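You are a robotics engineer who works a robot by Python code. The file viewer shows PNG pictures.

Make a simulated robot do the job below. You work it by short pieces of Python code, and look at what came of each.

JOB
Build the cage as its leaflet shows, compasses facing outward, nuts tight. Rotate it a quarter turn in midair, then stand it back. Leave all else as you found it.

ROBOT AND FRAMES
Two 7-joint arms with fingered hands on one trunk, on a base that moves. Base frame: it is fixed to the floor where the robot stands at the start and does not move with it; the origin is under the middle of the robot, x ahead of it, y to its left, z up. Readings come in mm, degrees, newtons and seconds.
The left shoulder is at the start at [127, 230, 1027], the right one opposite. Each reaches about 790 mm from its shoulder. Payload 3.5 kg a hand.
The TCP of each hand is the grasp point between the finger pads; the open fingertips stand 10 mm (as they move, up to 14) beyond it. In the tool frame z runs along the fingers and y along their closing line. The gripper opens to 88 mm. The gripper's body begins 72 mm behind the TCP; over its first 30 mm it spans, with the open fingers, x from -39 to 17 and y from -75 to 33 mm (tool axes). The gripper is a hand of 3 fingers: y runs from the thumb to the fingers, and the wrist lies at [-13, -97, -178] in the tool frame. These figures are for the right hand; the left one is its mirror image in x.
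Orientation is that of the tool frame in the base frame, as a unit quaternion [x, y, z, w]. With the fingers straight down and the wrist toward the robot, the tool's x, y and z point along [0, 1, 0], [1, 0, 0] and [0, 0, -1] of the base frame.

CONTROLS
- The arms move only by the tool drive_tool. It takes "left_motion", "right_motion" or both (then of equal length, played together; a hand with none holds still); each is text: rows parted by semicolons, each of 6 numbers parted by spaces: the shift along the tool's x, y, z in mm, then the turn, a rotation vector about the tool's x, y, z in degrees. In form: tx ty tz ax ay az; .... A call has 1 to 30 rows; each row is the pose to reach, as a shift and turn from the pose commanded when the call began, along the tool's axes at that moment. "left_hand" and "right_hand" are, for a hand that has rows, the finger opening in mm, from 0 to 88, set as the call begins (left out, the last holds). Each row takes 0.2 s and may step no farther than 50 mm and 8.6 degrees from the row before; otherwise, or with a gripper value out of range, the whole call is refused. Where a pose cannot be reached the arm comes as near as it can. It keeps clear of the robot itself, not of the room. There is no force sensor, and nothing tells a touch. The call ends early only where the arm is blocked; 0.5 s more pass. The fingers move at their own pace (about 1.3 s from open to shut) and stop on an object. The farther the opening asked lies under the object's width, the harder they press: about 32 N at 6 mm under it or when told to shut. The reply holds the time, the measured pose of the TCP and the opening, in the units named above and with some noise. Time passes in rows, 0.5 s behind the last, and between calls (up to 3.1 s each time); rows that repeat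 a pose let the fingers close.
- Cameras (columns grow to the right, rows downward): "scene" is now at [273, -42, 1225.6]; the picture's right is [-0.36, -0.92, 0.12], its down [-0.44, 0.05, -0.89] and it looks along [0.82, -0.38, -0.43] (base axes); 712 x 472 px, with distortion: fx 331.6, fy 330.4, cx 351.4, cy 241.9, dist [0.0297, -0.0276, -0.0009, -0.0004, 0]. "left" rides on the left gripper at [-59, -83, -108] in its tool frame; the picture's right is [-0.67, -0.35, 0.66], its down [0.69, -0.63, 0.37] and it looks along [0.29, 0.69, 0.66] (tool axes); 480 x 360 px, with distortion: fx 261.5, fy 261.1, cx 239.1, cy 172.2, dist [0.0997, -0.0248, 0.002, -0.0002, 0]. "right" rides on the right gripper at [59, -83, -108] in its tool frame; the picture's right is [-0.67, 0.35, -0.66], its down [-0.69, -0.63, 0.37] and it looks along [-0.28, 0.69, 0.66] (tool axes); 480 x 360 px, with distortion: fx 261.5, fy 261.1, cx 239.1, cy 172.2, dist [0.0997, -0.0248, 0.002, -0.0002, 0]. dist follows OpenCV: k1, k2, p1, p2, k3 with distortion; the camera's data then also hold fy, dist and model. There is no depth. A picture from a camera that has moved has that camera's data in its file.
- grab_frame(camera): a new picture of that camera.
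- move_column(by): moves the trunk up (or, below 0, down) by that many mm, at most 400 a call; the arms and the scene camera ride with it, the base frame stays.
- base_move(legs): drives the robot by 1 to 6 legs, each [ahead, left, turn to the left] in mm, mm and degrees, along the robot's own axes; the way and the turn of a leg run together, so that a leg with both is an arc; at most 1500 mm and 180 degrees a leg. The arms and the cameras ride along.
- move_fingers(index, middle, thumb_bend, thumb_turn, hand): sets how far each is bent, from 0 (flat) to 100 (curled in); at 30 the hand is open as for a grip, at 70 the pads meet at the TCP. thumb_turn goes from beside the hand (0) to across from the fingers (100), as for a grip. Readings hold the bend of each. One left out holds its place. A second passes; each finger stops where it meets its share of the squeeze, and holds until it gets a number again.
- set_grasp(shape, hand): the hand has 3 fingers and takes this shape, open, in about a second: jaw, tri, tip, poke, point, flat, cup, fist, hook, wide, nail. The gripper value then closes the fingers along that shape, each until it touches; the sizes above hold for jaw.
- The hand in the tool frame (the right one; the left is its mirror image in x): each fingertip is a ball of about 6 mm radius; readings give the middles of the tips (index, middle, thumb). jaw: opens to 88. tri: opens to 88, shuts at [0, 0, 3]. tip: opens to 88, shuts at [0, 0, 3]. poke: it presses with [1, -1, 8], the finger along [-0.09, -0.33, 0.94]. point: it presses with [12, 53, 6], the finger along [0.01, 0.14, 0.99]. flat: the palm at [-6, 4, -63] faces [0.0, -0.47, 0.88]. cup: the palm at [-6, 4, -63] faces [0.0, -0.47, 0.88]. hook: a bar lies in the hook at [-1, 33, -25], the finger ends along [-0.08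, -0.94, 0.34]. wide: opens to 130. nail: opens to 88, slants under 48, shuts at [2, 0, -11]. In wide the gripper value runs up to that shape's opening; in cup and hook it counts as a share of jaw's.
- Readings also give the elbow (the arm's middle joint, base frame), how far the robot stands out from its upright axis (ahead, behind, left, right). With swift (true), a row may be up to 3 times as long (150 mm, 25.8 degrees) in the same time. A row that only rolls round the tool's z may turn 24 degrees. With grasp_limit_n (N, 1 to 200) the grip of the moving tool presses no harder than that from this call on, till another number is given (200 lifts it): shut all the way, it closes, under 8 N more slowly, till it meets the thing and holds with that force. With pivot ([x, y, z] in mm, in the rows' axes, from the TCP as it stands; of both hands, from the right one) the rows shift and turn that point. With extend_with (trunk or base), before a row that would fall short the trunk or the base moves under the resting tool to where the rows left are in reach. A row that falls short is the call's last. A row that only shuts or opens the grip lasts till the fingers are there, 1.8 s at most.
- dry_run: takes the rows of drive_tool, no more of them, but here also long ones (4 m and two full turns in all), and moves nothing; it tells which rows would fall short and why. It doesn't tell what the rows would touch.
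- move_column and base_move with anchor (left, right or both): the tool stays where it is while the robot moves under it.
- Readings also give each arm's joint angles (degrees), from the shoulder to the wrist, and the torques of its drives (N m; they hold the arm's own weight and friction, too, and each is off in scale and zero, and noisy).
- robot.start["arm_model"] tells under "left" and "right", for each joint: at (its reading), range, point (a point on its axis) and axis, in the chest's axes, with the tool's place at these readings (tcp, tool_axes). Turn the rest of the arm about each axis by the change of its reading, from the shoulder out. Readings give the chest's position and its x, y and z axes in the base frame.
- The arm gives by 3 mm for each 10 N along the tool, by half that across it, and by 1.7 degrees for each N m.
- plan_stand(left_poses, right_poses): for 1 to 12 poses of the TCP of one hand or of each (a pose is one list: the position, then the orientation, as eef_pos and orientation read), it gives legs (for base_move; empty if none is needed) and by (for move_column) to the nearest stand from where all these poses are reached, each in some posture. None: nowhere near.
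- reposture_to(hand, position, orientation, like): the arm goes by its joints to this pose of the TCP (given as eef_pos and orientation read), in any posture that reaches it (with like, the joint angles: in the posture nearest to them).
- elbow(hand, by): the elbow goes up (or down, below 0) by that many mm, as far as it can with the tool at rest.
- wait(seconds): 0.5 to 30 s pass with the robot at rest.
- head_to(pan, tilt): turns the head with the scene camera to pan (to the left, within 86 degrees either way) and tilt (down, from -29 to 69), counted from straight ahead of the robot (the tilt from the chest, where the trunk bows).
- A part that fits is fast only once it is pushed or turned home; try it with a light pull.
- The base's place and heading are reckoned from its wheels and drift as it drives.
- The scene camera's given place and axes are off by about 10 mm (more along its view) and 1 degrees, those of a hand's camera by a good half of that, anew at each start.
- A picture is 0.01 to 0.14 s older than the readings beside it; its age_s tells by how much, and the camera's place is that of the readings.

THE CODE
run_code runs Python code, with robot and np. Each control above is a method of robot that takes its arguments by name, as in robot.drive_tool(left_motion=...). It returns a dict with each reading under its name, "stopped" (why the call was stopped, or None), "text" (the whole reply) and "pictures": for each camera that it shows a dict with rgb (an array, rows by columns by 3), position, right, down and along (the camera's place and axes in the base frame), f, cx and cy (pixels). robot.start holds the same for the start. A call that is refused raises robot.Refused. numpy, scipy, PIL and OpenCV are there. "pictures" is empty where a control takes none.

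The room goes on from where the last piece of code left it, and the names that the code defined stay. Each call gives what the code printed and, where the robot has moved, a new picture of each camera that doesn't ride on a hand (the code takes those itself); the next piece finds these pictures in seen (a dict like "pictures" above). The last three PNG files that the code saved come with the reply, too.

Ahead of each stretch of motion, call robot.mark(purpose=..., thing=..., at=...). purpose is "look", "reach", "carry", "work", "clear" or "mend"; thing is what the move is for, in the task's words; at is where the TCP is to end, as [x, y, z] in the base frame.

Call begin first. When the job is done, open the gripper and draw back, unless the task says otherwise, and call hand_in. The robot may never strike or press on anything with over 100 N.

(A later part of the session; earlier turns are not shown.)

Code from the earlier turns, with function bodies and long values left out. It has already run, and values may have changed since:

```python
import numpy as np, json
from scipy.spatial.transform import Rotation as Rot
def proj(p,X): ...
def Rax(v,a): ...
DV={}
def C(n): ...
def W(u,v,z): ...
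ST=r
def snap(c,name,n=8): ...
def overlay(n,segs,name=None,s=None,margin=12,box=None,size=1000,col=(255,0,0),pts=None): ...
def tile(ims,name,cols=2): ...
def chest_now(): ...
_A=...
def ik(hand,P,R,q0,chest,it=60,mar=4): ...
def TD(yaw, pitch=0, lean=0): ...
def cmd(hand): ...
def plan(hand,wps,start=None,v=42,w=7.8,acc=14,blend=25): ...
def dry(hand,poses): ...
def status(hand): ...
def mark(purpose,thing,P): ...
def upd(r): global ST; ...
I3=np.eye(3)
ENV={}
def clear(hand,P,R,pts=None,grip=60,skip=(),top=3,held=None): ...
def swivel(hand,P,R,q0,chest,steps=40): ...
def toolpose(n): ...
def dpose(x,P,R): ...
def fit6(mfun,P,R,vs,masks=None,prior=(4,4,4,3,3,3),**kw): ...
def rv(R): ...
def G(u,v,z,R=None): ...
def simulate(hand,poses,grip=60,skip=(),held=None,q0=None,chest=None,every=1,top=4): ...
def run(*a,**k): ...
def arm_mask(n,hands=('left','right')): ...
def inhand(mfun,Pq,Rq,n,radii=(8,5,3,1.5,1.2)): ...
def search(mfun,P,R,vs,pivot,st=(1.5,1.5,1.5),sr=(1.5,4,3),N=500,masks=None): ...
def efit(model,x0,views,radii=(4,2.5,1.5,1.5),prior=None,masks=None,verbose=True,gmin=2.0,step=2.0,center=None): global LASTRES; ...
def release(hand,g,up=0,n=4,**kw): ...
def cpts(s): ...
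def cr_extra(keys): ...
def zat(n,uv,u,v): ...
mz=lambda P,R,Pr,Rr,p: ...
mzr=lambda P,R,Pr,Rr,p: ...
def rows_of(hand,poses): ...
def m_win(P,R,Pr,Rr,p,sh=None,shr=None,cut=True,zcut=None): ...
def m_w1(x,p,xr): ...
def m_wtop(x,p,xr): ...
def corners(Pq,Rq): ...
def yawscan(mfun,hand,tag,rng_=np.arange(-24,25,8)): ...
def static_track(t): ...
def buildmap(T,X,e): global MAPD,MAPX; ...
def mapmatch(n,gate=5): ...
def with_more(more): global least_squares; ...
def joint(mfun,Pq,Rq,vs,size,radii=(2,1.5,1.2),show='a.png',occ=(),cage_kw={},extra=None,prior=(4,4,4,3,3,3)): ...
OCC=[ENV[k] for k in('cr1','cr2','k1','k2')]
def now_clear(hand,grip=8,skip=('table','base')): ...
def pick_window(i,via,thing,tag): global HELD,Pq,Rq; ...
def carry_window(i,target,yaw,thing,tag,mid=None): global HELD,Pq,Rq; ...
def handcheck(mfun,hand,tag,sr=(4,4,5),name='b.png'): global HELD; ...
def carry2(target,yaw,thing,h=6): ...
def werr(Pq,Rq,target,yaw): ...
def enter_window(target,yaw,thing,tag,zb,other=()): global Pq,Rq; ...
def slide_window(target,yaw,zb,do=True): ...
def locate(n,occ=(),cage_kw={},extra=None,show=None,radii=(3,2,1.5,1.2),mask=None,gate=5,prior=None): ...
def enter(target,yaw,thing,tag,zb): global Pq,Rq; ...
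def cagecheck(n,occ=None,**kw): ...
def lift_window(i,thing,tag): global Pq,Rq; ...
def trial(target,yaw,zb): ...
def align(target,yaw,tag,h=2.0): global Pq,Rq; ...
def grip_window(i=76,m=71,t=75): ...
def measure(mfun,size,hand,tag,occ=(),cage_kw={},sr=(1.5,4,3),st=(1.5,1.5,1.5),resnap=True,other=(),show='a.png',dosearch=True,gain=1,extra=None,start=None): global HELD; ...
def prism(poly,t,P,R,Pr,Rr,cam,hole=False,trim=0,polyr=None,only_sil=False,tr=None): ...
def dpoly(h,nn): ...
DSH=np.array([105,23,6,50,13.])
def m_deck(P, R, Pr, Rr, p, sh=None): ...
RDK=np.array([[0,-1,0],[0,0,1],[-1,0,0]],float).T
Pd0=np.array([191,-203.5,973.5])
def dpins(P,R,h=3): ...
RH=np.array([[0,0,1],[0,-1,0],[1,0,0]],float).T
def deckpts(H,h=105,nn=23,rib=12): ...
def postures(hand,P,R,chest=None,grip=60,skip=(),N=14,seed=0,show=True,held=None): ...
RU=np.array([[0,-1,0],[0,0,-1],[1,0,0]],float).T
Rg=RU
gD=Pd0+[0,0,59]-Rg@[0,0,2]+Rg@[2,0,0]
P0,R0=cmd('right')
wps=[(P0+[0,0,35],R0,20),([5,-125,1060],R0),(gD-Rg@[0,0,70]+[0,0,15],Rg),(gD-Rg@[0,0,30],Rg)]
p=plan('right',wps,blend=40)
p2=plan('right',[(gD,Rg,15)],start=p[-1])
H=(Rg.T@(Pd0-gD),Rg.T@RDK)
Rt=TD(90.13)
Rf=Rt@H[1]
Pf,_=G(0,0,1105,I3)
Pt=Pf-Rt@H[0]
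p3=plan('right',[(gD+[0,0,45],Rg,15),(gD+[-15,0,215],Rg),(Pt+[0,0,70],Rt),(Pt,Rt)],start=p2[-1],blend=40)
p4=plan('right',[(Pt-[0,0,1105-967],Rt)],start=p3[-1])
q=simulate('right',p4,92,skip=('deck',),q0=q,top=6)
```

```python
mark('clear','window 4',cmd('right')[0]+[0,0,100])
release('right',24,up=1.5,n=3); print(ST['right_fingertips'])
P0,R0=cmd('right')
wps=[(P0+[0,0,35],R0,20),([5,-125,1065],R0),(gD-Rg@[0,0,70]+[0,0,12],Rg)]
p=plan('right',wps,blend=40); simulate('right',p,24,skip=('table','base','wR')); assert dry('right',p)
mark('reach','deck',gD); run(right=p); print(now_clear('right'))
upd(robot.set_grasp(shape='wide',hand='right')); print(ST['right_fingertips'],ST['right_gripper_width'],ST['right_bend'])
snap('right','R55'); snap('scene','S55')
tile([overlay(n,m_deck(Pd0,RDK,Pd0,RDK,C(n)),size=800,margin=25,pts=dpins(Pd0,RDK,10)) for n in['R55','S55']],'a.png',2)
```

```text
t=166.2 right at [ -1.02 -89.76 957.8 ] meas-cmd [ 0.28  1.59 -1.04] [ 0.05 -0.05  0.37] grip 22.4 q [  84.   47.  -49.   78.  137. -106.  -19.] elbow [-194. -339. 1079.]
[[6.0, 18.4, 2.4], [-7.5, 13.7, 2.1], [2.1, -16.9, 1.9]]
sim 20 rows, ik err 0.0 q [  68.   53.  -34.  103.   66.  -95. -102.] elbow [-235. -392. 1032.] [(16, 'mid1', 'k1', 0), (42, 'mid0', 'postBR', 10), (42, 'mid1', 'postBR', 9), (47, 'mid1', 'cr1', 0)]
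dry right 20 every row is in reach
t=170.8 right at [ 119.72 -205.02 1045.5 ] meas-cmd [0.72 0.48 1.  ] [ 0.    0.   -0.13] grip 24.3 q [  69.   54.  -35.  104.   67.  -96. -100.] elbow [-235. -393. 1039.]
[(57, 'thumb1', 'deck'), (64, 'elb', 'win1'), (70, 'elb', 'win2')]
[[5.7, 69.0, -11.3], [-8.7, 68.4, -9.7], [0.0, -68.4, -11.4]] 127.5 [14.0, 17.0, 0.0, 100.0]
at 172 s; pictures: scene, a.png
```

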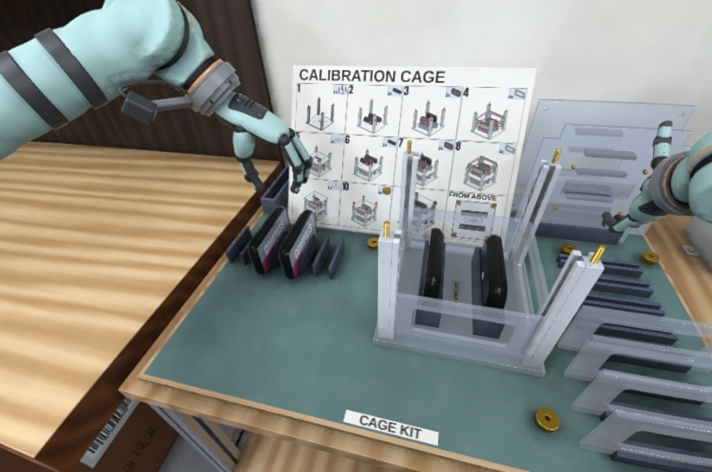

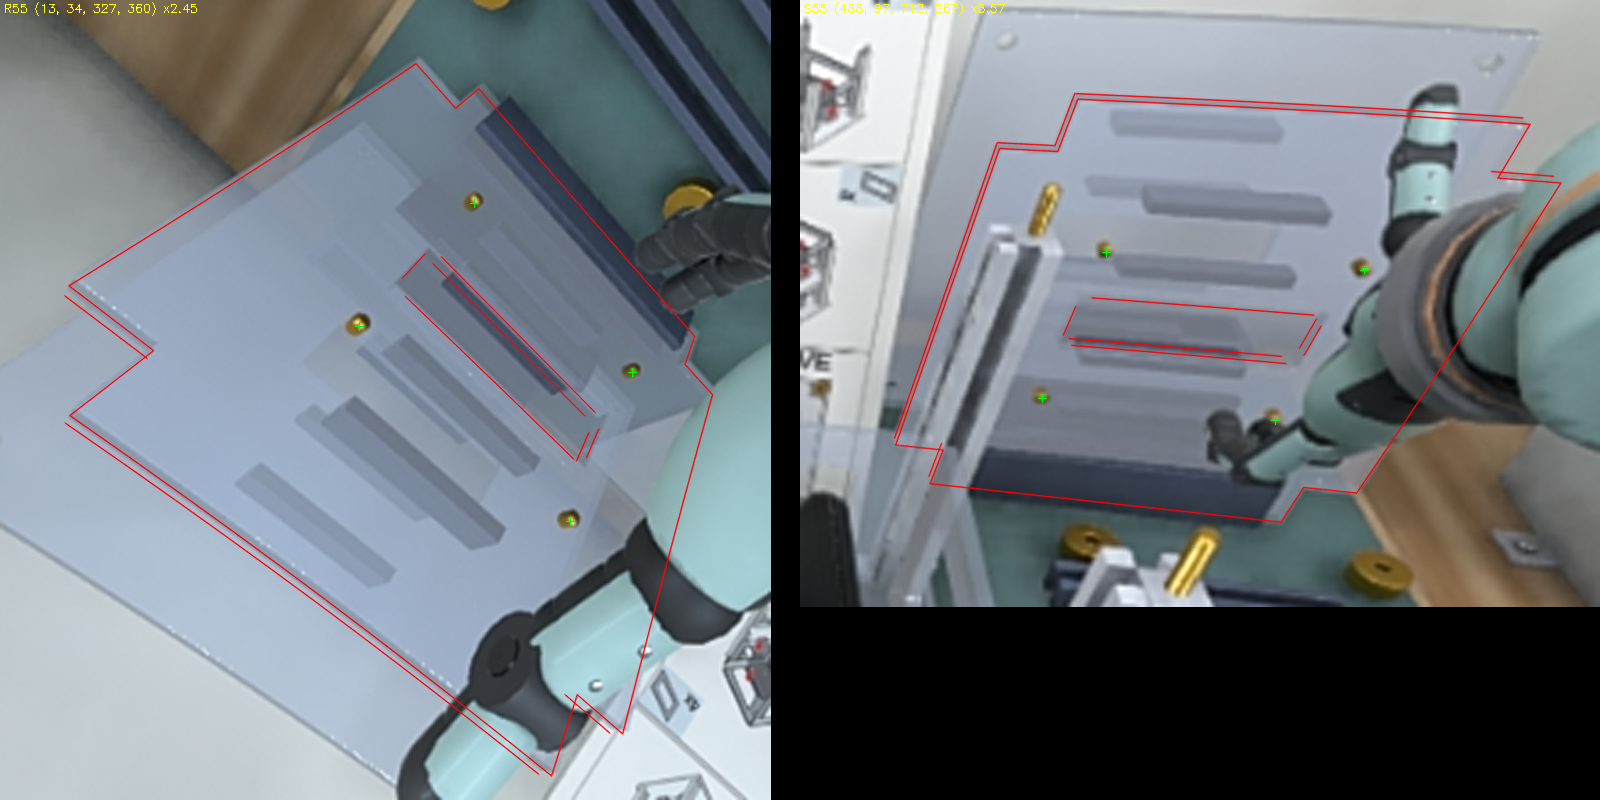

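```python
vs=['R55','S55','R50','R44']
for n in ['R55','S55']:
    DV[n]=np.zeros(6)
locate('S55',OCC,{})
mk={n:arm_mask(n) for n in vs}
Pa,Ra=search(m_deck,Pd0,RDK,['R55'],Pd0,st=(2,2,2),sr=(1,1,.5),N=500)
Pa,Ra=fit6(m_deck,Pa,Ra,['R55'],mk,radii=(3,2,1.5)); print(Pa,rv(Ra@RDK.T))
def mod(x,p,xr): return m_deck(*dpose(x,Pa,Ra),*dpose(xr,Pa,Ra),p,sh=DSH+x[6:11])
x=efit(mod,np.zeros(11),['R55'],radii=(2,1.5,1.2),masks=mk,prior=[3,3,3,2,2,2,.3,1,.3,2,1])
Pb,Rb=dpose(x,Pa,Ra); print(Pb,rv(Rb@RDK.T),DSH+x[6:])
a=overlay('R55',m_deck(Pb,Rb,Pb,Rb,C('R55'),sh=DSH+x[6:11]),size=950,margin=25,pts=dpins(Pb,Rb,10),box=(0,30,330,360))
b=overlay('R55',[],size=950,box=(0,30,330,360)); b=np.clip((b.astype(float)-90)*2.2,0,255).astype(np.uint8)
tile([a,b],'a.png',2)
```

```text
locate S55 [-0.56 -0.12  0.07 -0.01  0.02 -0.02] map pts 329 {'S55': (1449, 0.17)}
search [-2.23 -0.54 -0.66  0.34  0.12  0.69] 0.633
fit [-1.14 -0.1  -0.02 -0.22  0.37 -0.28] +- [0.16 0.07 0.12 0.04 0.13 0.14] {'R55': (478, 0.24)}
[ 187.64 -204.13  972.82] [0.12 0.5  0.41]
fit [ 0.88  0.1   0.2  -0.16 -0.56 -0.69 -0.08 -0.13  0.83  0.3   1.85] +- [0.51 0.19 0.45 0.06 0.11 0.14 0.29 0.09 0.13 0.19 0.09] {'R55': (536, 0.07)}
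[ 188.51 -204.04  973.02] [-0.04 -0.07 -0.28] [104.92  22.87   6.83  50.3   14.85]
at 172 s; pictures: a.png
```

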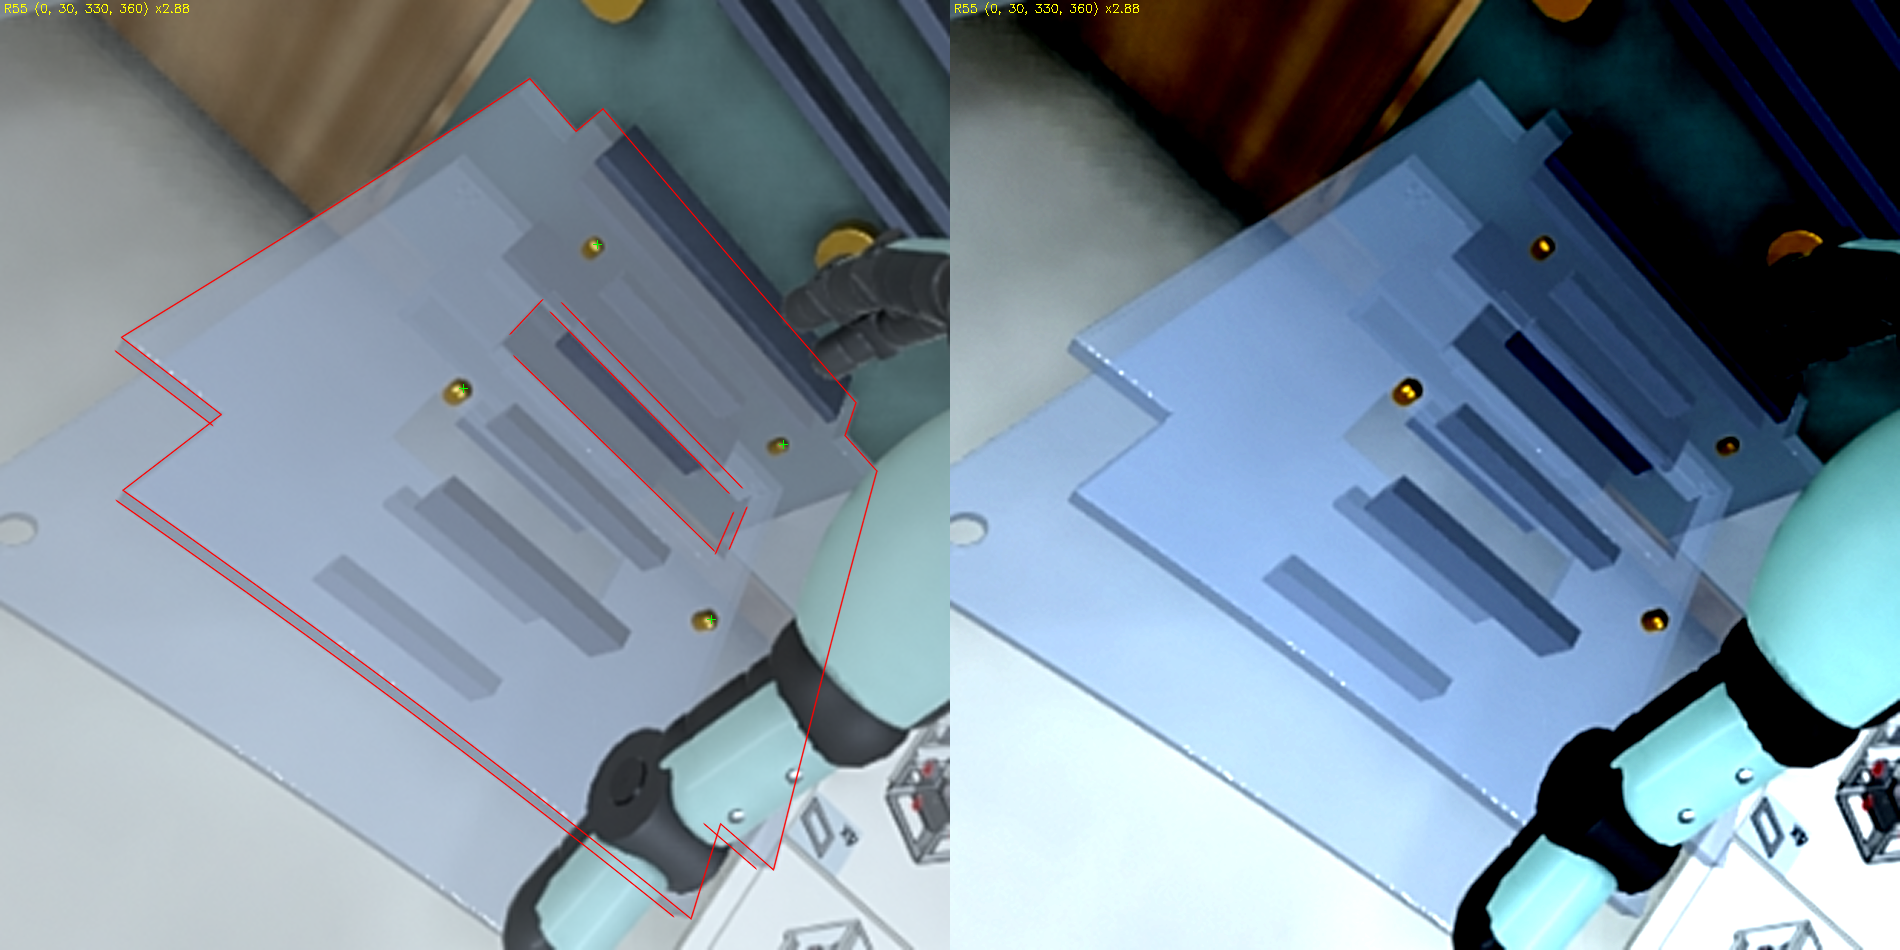

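```python
DSH=np.array([105,23,7.5,50,15.])
def mod(x,p,xr): return m_deck(*dpose(x,Pb,Rb),*dpose(xr,Pb,Rb),p,sh=DSH+x[6:11])
x=efit(mod,np.zeros(11),['R55'],radii=(2,1.5,1.2),masks=mk,prior=[3,3,3,2,2,2,.1,1,2,2,1])
Pb,Rb=dpose(x,Pb,Rb); print(Pb,rv(Rb@RDK.T),DSH+x[6:])
# picks (in the 2.88x crop) of rib corners on the deck's back face
p=C('R55')
def px(x,y): return np.array([(x+.5)/2.879-.5,(y+.5)/2.879-.5+30])
def onplane(p,uv,P,R,z):
    from scipy.optimize import least_squares as ls
    s=ls(lambda a:proj(p,[W(*(P+R@[a[0],a[1],z]))])[0]-uv,[0,0]); return s.x
for nm,q in dict(a=(452,477),b=(630,635),c=(432,489),d=(622,651),e=(516,403),f=(669,553),g=(500,415),h=(664,566)).items(): print(nm,onplane(p,px(*q),Pb,Rb,-4))
for z in(-12,-14,-16):
    print(z,[np.round(onplane(p,px(*q),Pb,Rb,z),1) for q in[(414,506),(592,657),(485,428),(640,571)]])
```

```text
fit [ 0.26 -0.   -0.26  0.06  0.17  0.18 -0.   -0.06 -0.28  0.28  0.04] +- [0.22 0.09 0.18 0.05 0.12 0.14 0.1  0.07 0.14 0.13 0.09] {'R55': (534, 0.06)}
[ 188.77 -204.04  972.76] [ 0.01  0.11 -0.1 ] [105.    22.94   7.22  50.28  15.04]
a [34.87 53.6 ]
b [-35.17  53.9 ]
c [36.81 59.99]
d [-35.13  59.39]
e [34.54 21.2 ]
f [-34.71  22.7 ]
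g [35.85 28.32]
h [-35.17  27.76]
-12 [array([36.3, 62.7]), array([-31.3,  62.7]), array([35.6, 29.7]), array([-32.3,  29.9])]
-14 [array([36.1, 61.7]), array([-32.3,  61.7]), array([35.3, 28.4]), array([-33.3,  28.5])]
-16 [array([35.8, 60.7]), array([-33.3,  60.7]), array([35., 27.]), array([-34.3,  27.2])]
at 172 s; pictures: none, as the robot has not moved
```

```python
DSH=np.array([105,23,7.1,50.2,15.]); DS=np.array([210,210,7.])
Pd0=Pb.copy(); gD=Pd0-Rg@[-1.5,60,-1]-[0.3,0.2,0.5]
p=plan('right',[(gD-[28,0,0],Rg,12),(gD,Rg,8)],blend=10); print(len(p),gD)
run(right=p,rg=104,grasp_limit_n=200); print(ST['right_fingertips'],now_clear('right'))
n='R56'; snap('right',n); snap('scene','S56'); Pt,Rt=toolpose(n)
Pq,Rq=search(m_deck,Pd0,Rb,[n],Pd0,st=(1,1,1),sr=(.3,.3,.3),N=200); Pq,Rq,HELD=inhand(m_deck,Pq,Rq,n,radii=(2,1.5,1.2)); print(HELD[0],rv(Rq@RDK.T),LASTRES)
tile([overlay(n,m_deck(Pq,Rq,Pq,Rq,C(n)),size=900,box=(0,0,480,360)),overlay('S56',m_deck(Pq,Rq,Pq,Rq,C('S56')),size=700)],'a.png',2)
```

```text
8 [ 189.47 -205.74 1032.26]
t=173.7 right at [ 189.64 -205.58 1032.3 ] meas-cmd [0.17 0.16 0.04] [ 0.07  0.17 -0.3 ] grip 104.1 q [  74.   47.  -37.   84.   61.  -84. -113.] elbow [-211. -357. 1036.]
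[[4.9, 57.3, -2.6], [-9.1, 58.4, -1.5], [0.4, -58.8, -3.7]] [(-10, 'thumb1', 'deck'), (46, 'upper', 'win1'), (54, 'elb', 'win2')]
search [ 0.67 -0.66  0.64 -0.12  0.01 -0.03] 0.7
[-2.46 58.    1.83] [-0.05  0.01 -0.1 ] {'R56': (549, 0.08)}
at 174 s; pictures: scene, a.png
```

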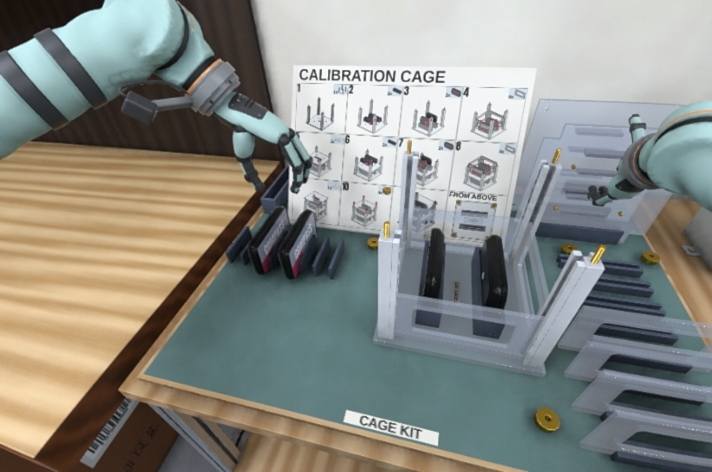

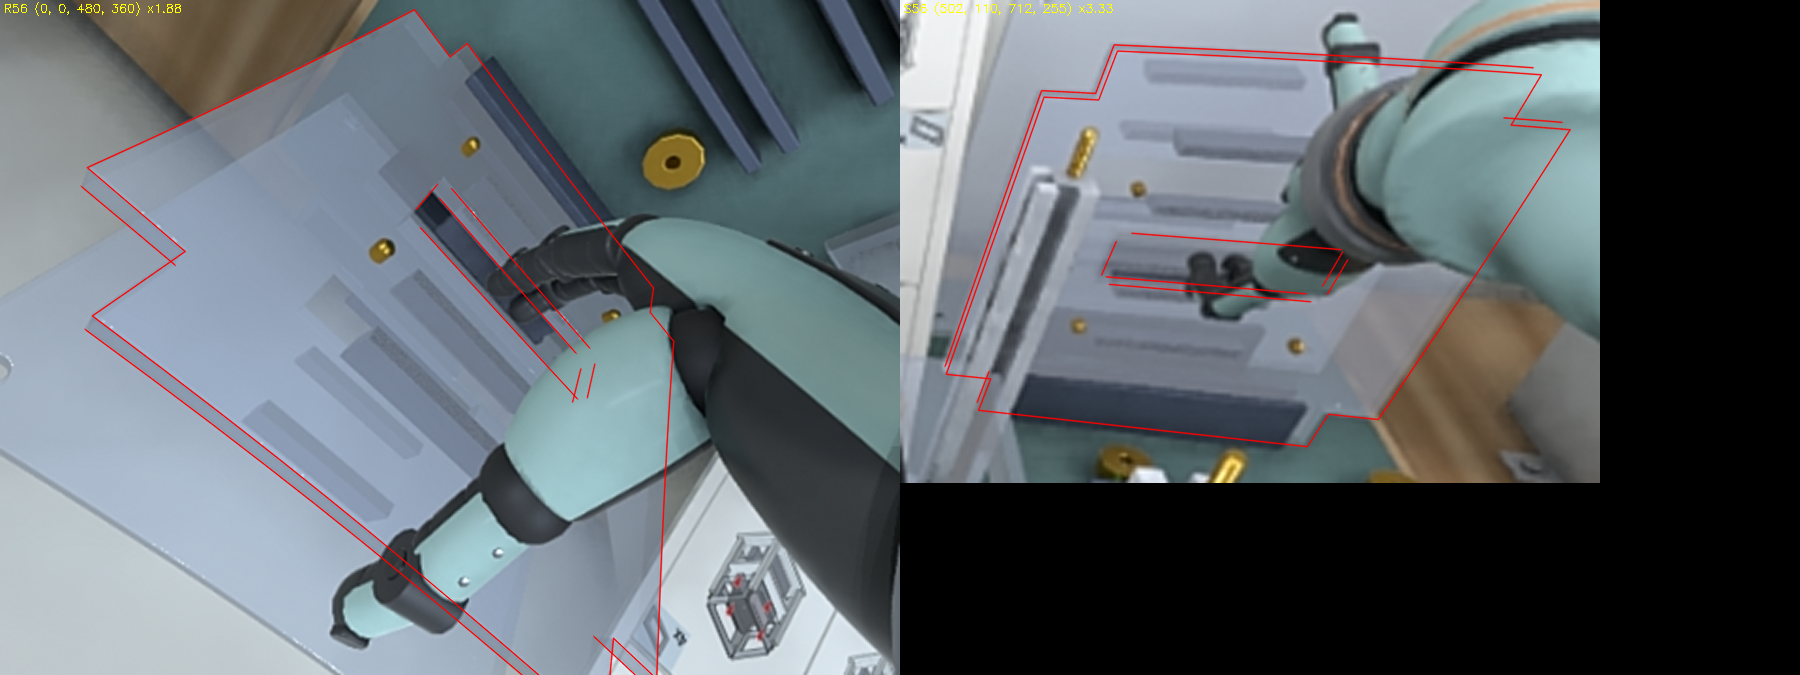

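```python
P0,R0=cmd('right'); P1=P0+R0@[-0.5,-2,4]
run(right=[(P1,R0)]*2,quiet=True); run(right=[(P1,R0)]*3,rg=80); print(ST['right_fingertips'],ST['right_bend'])
n='R57'; snap('right',n); Pt,Rt=toolpose(n)
Pq,Rq=search(m_deck,Pq,Rq,[n],Pq,st=(1,1,1),sr=(.5,.5,.5),N=200); Pq,Rq,HELD=inhand(m_deck,Pq,Rq,n,radii=(2,1.5,1.2)); print(HELD[0],rv(Rq@RDK.T),LASTRES)
overlay(n,m_deck(Pq,Rq,Pq,Rq,C(n)),'a.png',size=1000,box=(0,0,480,360),pts=dpins(Pq,Rq,10));
```

```text
t=175.7 right at [ 192.23 -204.98 1034.5 ] meas-cmd [-1.24  0.26  0.24] [ 0.06  0.05 -0.19] grip 87.5 q [  75.   46.  -38.   82.   61.  -83. -114.] elbow [-207. -353. 1041.]
[[5.6, 49.1, 1.1], [-8.3, 47.4, 2.7], [0.4, -48.6, 1.9]] [31.0, 32.0, 30.0, 97.0]
search [ 1.46 -0.34  0.62 -0.03  1.29  0.05] 0.658
[-1.34 59.33  1.41] [-0.01  1.76  0.01] {'R57': (576, 0.07)}
at 176 s; pictures: scene, a.png
```

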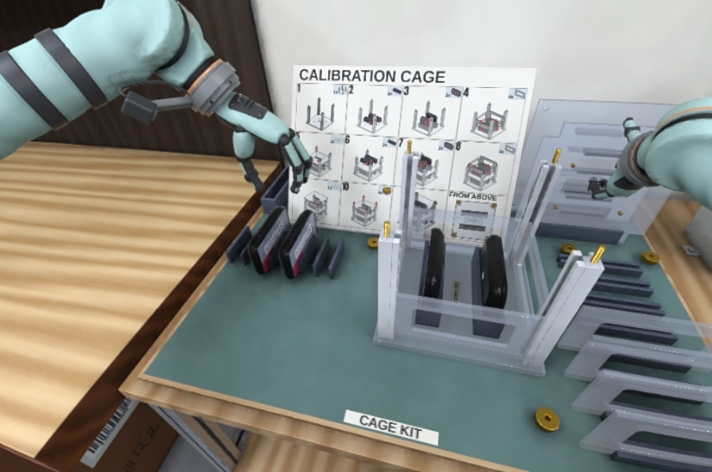

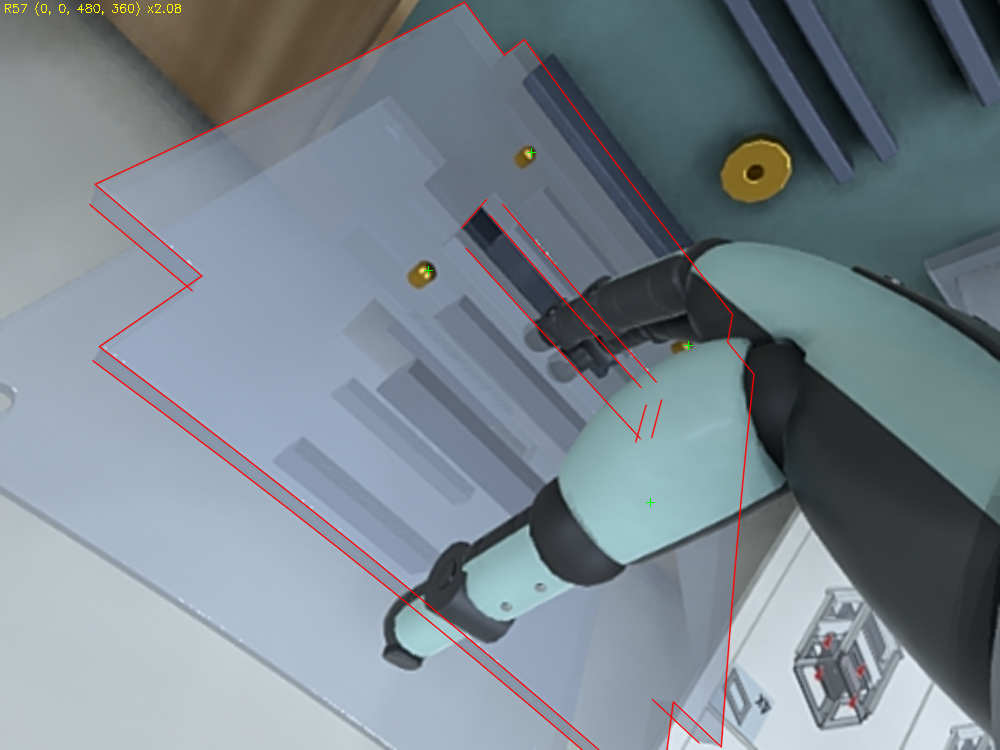

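```python
P0,R0=cmd('right'); Pt,Rt=toolpose('R57'); R1=Rax([0,1,0],1.0)@R0
P1=P0+R0@[0,-0.5,4.5]
mark('mend','deck',P1)
run(right=[(P0,R0),(P0,R0),(P1,R1),(P1,R1)],rg=101); print(ST['right_fingertips'],ST['right_bend'])
n='R58'; snap('right',n); Pt,Rt=toolpose(n)
Pq,Rq=search(m_deck,Pq,Rq,[n],Pq,st=(1.5,1,1),sr=(.3,1.2,.3),N=400); Pq,Rq,HELD=inhand(m_deck,Pq,Rq,n,radii=(2,1.5,1.2)); print(HELD[0],rv(Rq@RDK.T),LASTRES,[HELD[0]+HELD[1]@[0,y,0] for y in(15,105)])
overlay(n,m_deck(Pq,Rq,Pq,Rq,C(n)),'a.png',size=1000,box=(0,0,480,360),pts=dpins(Pq,Rq,10));
```

```text
t=177.6 right at [ 198.06 -205.07 1034.4 ] meas-cmd [ 0.09  0.17 -0.36] [-0.1   0.1   0.38] grip 98.9 q [  76.   46.  -38.   80.   62.  -83. -116.] elbow [-205. -352. 1048.]
[[4.8, 55.6, -1.8], [-9.5, 55.8, -0.4], [-0.1, -57.1, -2.3]] [26.0, 26.0, 12.0, 98.0]
search [-2.52 -0.06 -0.85  0.01 -1.38  0.17] 0.688
[-2.24 60.3  -5.97] [-0.08 -0.02 -0.07] {'R58': (575, 0.08)} [array([-2.24, 45.3 , -6.25]), array([ -2.25, -44.68,  -7.96])]
at 178 s; pictures: scene, a.png
```

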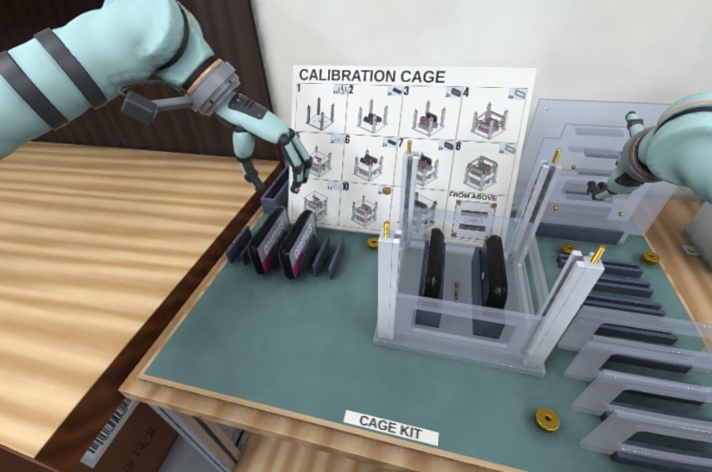

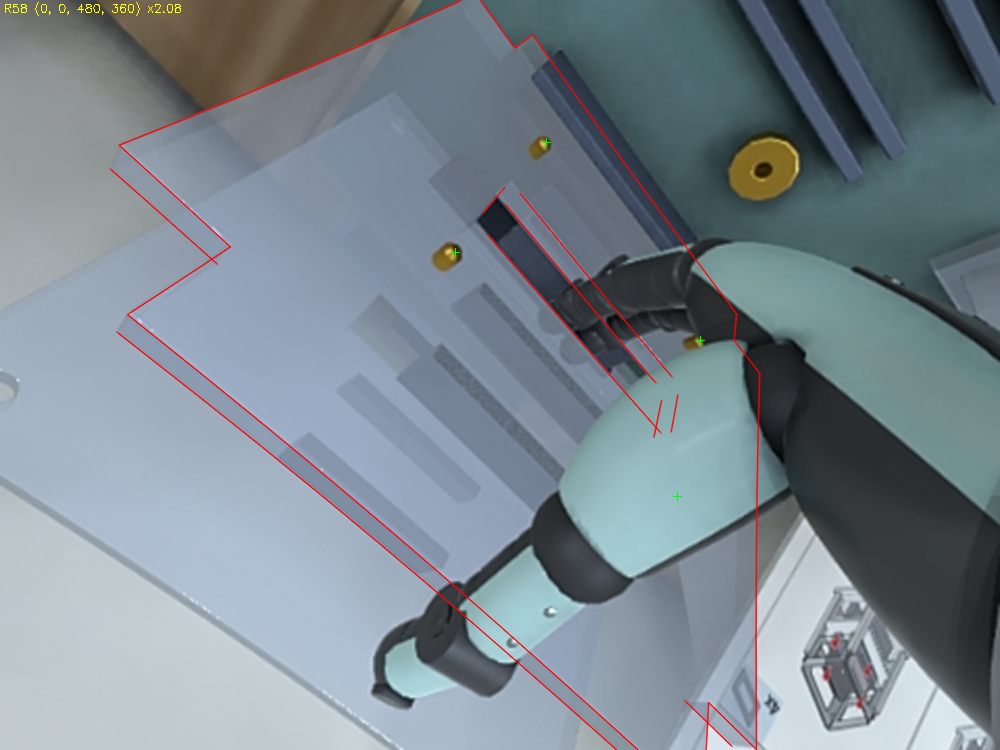

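```python
P0,R0=cmd('right')
run(right=[(P0,R0)]*2,rg=80); print(ST['right_fingertips'],ST['right_bend'])
def deckcheck(tag,mf=None,sr=(1,1.5,1),st=(1.5,1,2),ys=(15,105)):
    global Pq,Rq,HELD
    mf=mf or m_deck; n='R'+tag; snap('right',n); Pt,Rt=toolpose(n); best=None; c0=(Pt+Rt@HELD[0],Rt@HELD[1])
    for c in [c0,search(mf,*c0,[n],Pt,st=st,sr=sr,N=600),search(mf,*c0,[n],Pt,st=st,sr=sr,N=600)]:
        a,b,H=inhand(mf,*c,n,radii=(2,1.5,1.2)); k,r=LASTRES[n]
        if best is None or k/r>best[0]: best=(k/r,a,b,H,k,r)
    _,Pq,Rq,H,k,r=best; print('in hand',H[0],'tilt',rv(H[1]@(RU.T@RDK).T),'turned',rv(H[1]@HELD[1].T),(k,r),'edges',[np.round(H[0]+H[1]@[0,y,0],1) for y in ys]); HELD=H
    overlay(n,mf(Pq,Rq,Pq,Rq,C(n)),'b.png',size=900,box=(0,0,480,360))
deckcheck('59')
```

```text
t=178.9 right at [ 197.52 -206.21 1034.1 ] meas-cmd [-0.45 -0.98 -0.66] [-0.1   0.21  0.27] grip 87.5 q [  76.   46.  -38.   80.   62.  -83. -116.] elbow [-205. -352. 1048.]
[[5.4, 53.0, 0.9], [-9.5, 47.5, 3.7], [1.1, -53.7, 0.3]] [27.0, 31.0, 19.0, 97.0]
search [ 3.59  0.41  2.32 -0.28 -0.38 -0.03] 0.612
search [ 3.32  1.31  2.61 -0.42 -0.5  -0.74] 0.603
in hand [-2.29 59.29 -2.02] tilt [-0.36  0.03  0.06] turned [-1.44 -0.29  0.07] (571, 0.08) edges [array([-2.3, 44.3, -1.9]), array([ -2.2, -45.7,  -1.4])]
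at 179 s; pictures: scene, b.png
```

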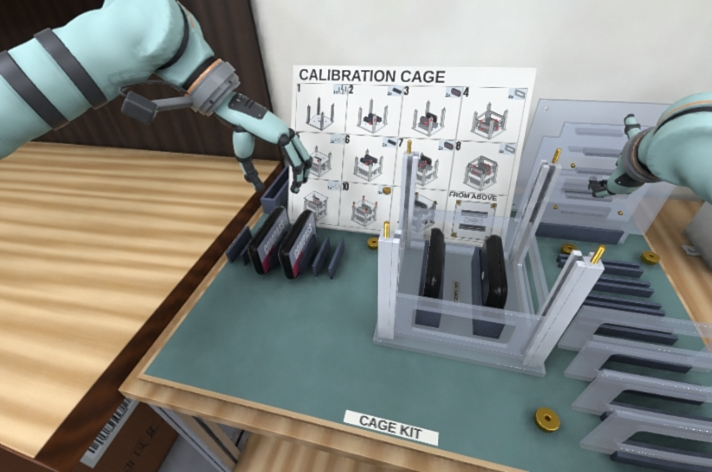

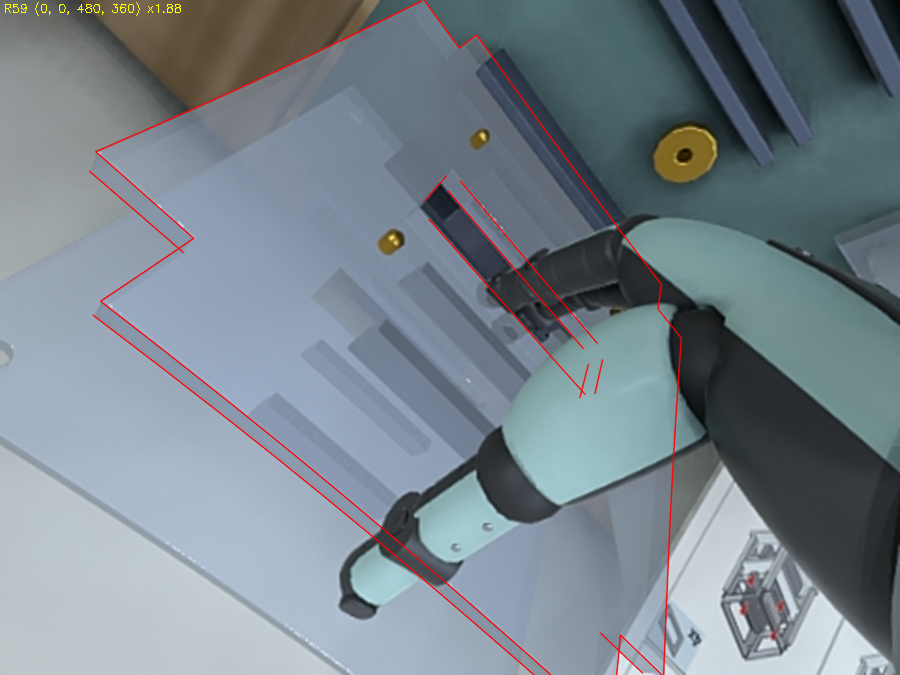

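```python
for i in range(3):
    r=robot.grab_frame(camera='right'); print({k:r[k] for k in r if k in('right_fingertips','right_bend','right_gripper_width','time')})
snap('right','R60'); snap('scene','S60')
tile([overlay(n,[],size=700,box=(160,120,320,340)) for n in['R57','R58','R59','R60']],'a.png',4)
overlay('S60',[],'b.png',size=900,box=(560,100,700,230));
```

```text
{}
{}
{}
at 179 s; pictures: b.png
```

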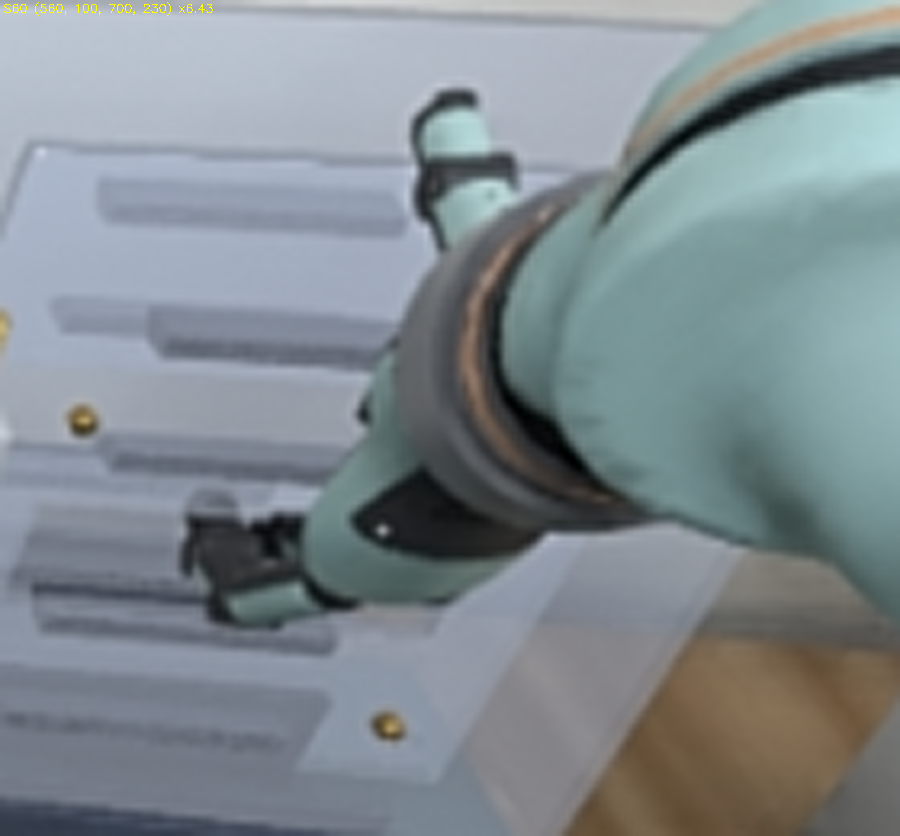

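```python
r=robot.grab_frame(camera='right'); print(r.keys()); print(r['text'][:600])
def tipmarks(n,tips):
    Pt,Rt=toolpose(n); return np.array([W(*(Pt+Rt@np.array(t,float))) for t in tips])
T57=[[5.6,49.1,1.1],[-8.3,47.4,2.7],[0.4,-48.6,1.9]]; T58=[[4.8,55.6,-1.8],[-9.5,55.8,-0.4],[-0.1,-57.1,-2.3]]; T59=ST['right_fingertips']
tile([overlay(n,[],size=800,box=(170,130,310,340),pts=tipmarks(n,T)) for n,T in[('R57',T57),('R58',T58),('R60',T59)]],'c.png',3)
```

```text
dict_keys(['stopped', 'text', 'taken', 'pictures'])
taken
at 179 s; pictures: c.png
```

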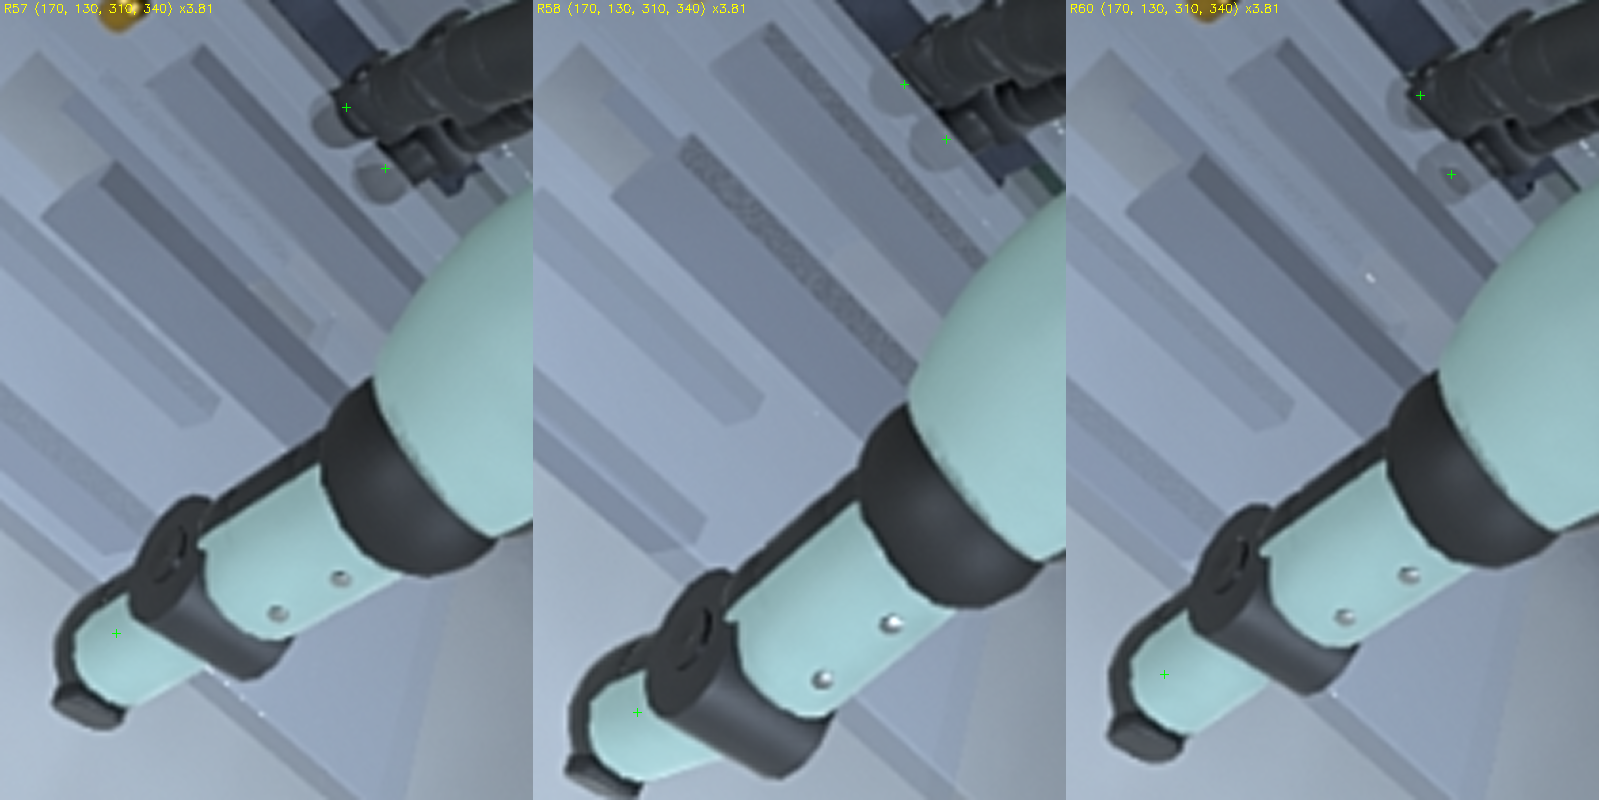

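```python
P0,R0=cmd('right')
run(right=[(P0,R0)],rg=0); print(ST['right_fingertips'],ST['right_bend']); deckcheck('61')
```

```text
t=179.2 right at [ 197.73 -206.14 1034.1 ] meas-cmd [-0.24 -0.9  -0.66] [-0.15  0.39  0.1 ] grip 87.5 q [  76.   46.  -38.   80.   62.  -83. -116.] elbow [-205. -352. 1048.]
[[5.4, 53.0, 0.9], [-9.5, 47.5, 3.7], [1.1, -53.7, 0.3]] [27.0, 31.0, 20.0, 97.0]
search [ 0.04  0.11 -0.02 -0.02  0.04  0.01] 0.686
search [ 0.17 -0.09 -0.14  0.02  0.05  0.14] 0.686
in hand [-2.28 59.29 -2.01] tilt [-0.32  0.01  0.05] turned [ 0.04 -0.02 -0.01] (575, 0.08) edges [array([-2.3, 44.3, -1.9]), array([ -2.2, -45.7,  -1.4])]
at 179 s; pictures: scene, b.png
```

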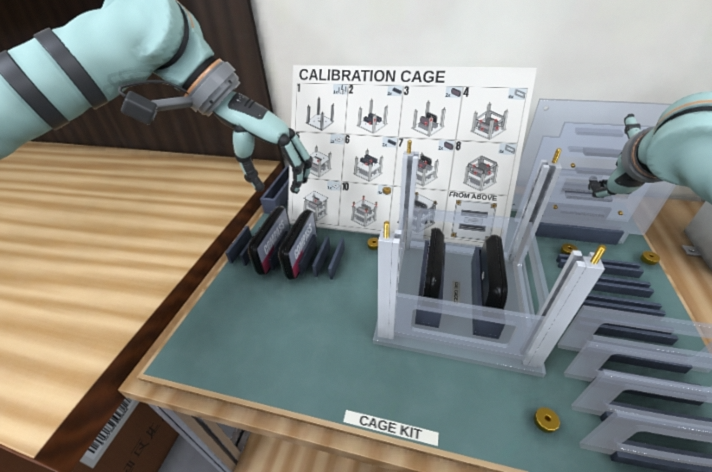

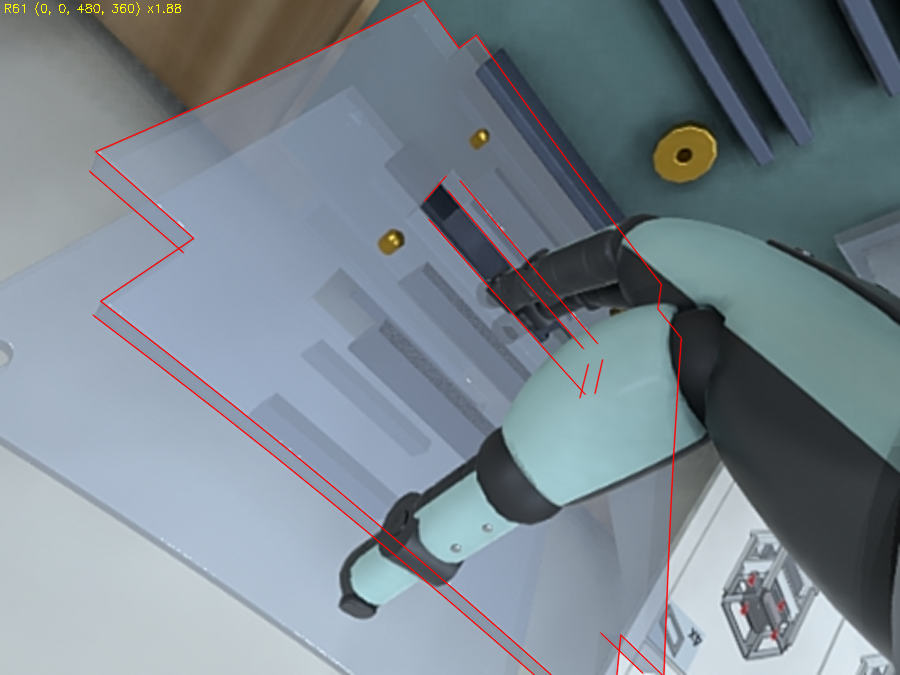

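```python
upd(robot.move_fingers(index=37,middle=36,thumb_bend=36,hand='right')); print(ST['right_fingertips'],ST['right_bend'],ST['right_gripper_width']); status('right'); deckcheck('62')
```

```text
[[4.6, 52.2, 0.9], [-8.7, 47.3, 2.8], [-0.6, -54.4, -0.4]] [27.0, 33.0, 25.0, 97.0] 91.1
t=180.7 right at [ 198.39 -204.   1036.2 ] meas-cmd [0.42 1.24 1.44] [-0.09  0.33  0.05] grip 91.1 q [  76.   46.  -38.   80.   62.  -84. -115.] elbow [-204. -349. 1046.]
search [-0.1  -0.06  1.13 -0.04 -0.66 -0.14] 0.71
search [-0.81  0.02  1.56 -0.17 -0.81 -0.59] 0.707
in hand [-2.24 58.23 -2.5 ] tilt [-0.31  0.12  0.09] turned [0.01 0.11 0.04] (563, 0.07) edges [array([-2.2, 43.2, -2.4]), array([ -2.1, -46.8,  -1.9])]
at 181 s; pictures: scene, b.png
```

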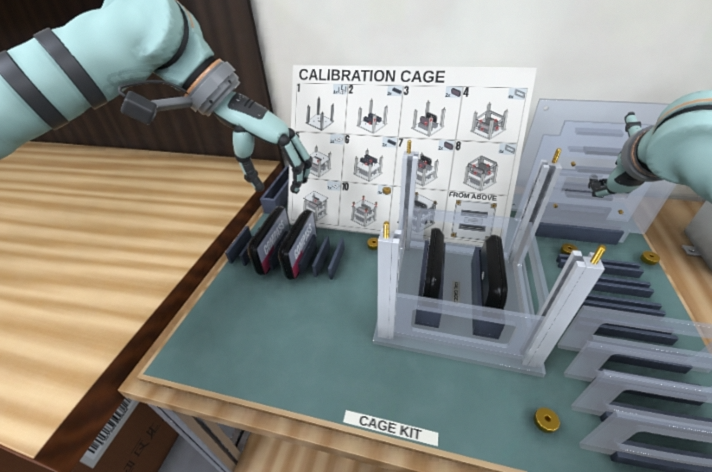

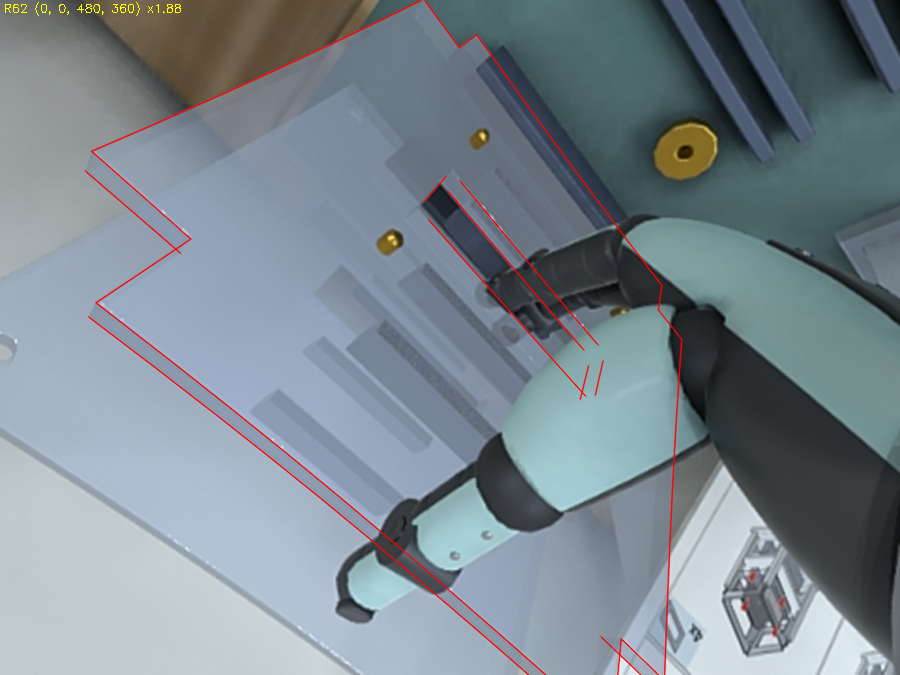

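```python
P0,R0=cmd('right'); up=R0@[0,-1,0]
ENV.pop('deck',None); mark('carry','deck',P0+up*40)
run(right=[(P0+up*d,R0) for d in(5,13,24,34,38)]); print(ST['right_fingertips'],ST['right_bend']); deckcheck('63',sr=(3,2,2))
```

```text
t=182.9 right at [ 198.31 -204.69 1071.  ] meas-cmd [-0.32  0.54 -1.75] [-0.17  0.04  0.22] grip 89.1 q [  80.   47.  -37.   79.   66.  -87. -116.] elbow [-198. -347. 1067.]
[[6.8, 49.8, 1.9], [-9.8, 45.7, 2.2], [0.5, -53.5, -0.1]] [31.0, 34.0, 26.0, 97.0]
search [ 0.04  0.67  1.41 -0.88 -1.01  0.58] 0.363
search [ 1.05 -0.56 -1.16  0.2   2.43  0.08] 0.384
in hand [-1.29 59.7  -2.98] tilt [-3.05 -0.34  0.26] turned [-2.74 -0.46  0.17] (328, 0.2) edges [array([-1.2, 44.7, -2.2]), array([ -0.8, -45.1,   2.6])]
at 183 s; pictures: scene, b.png
```

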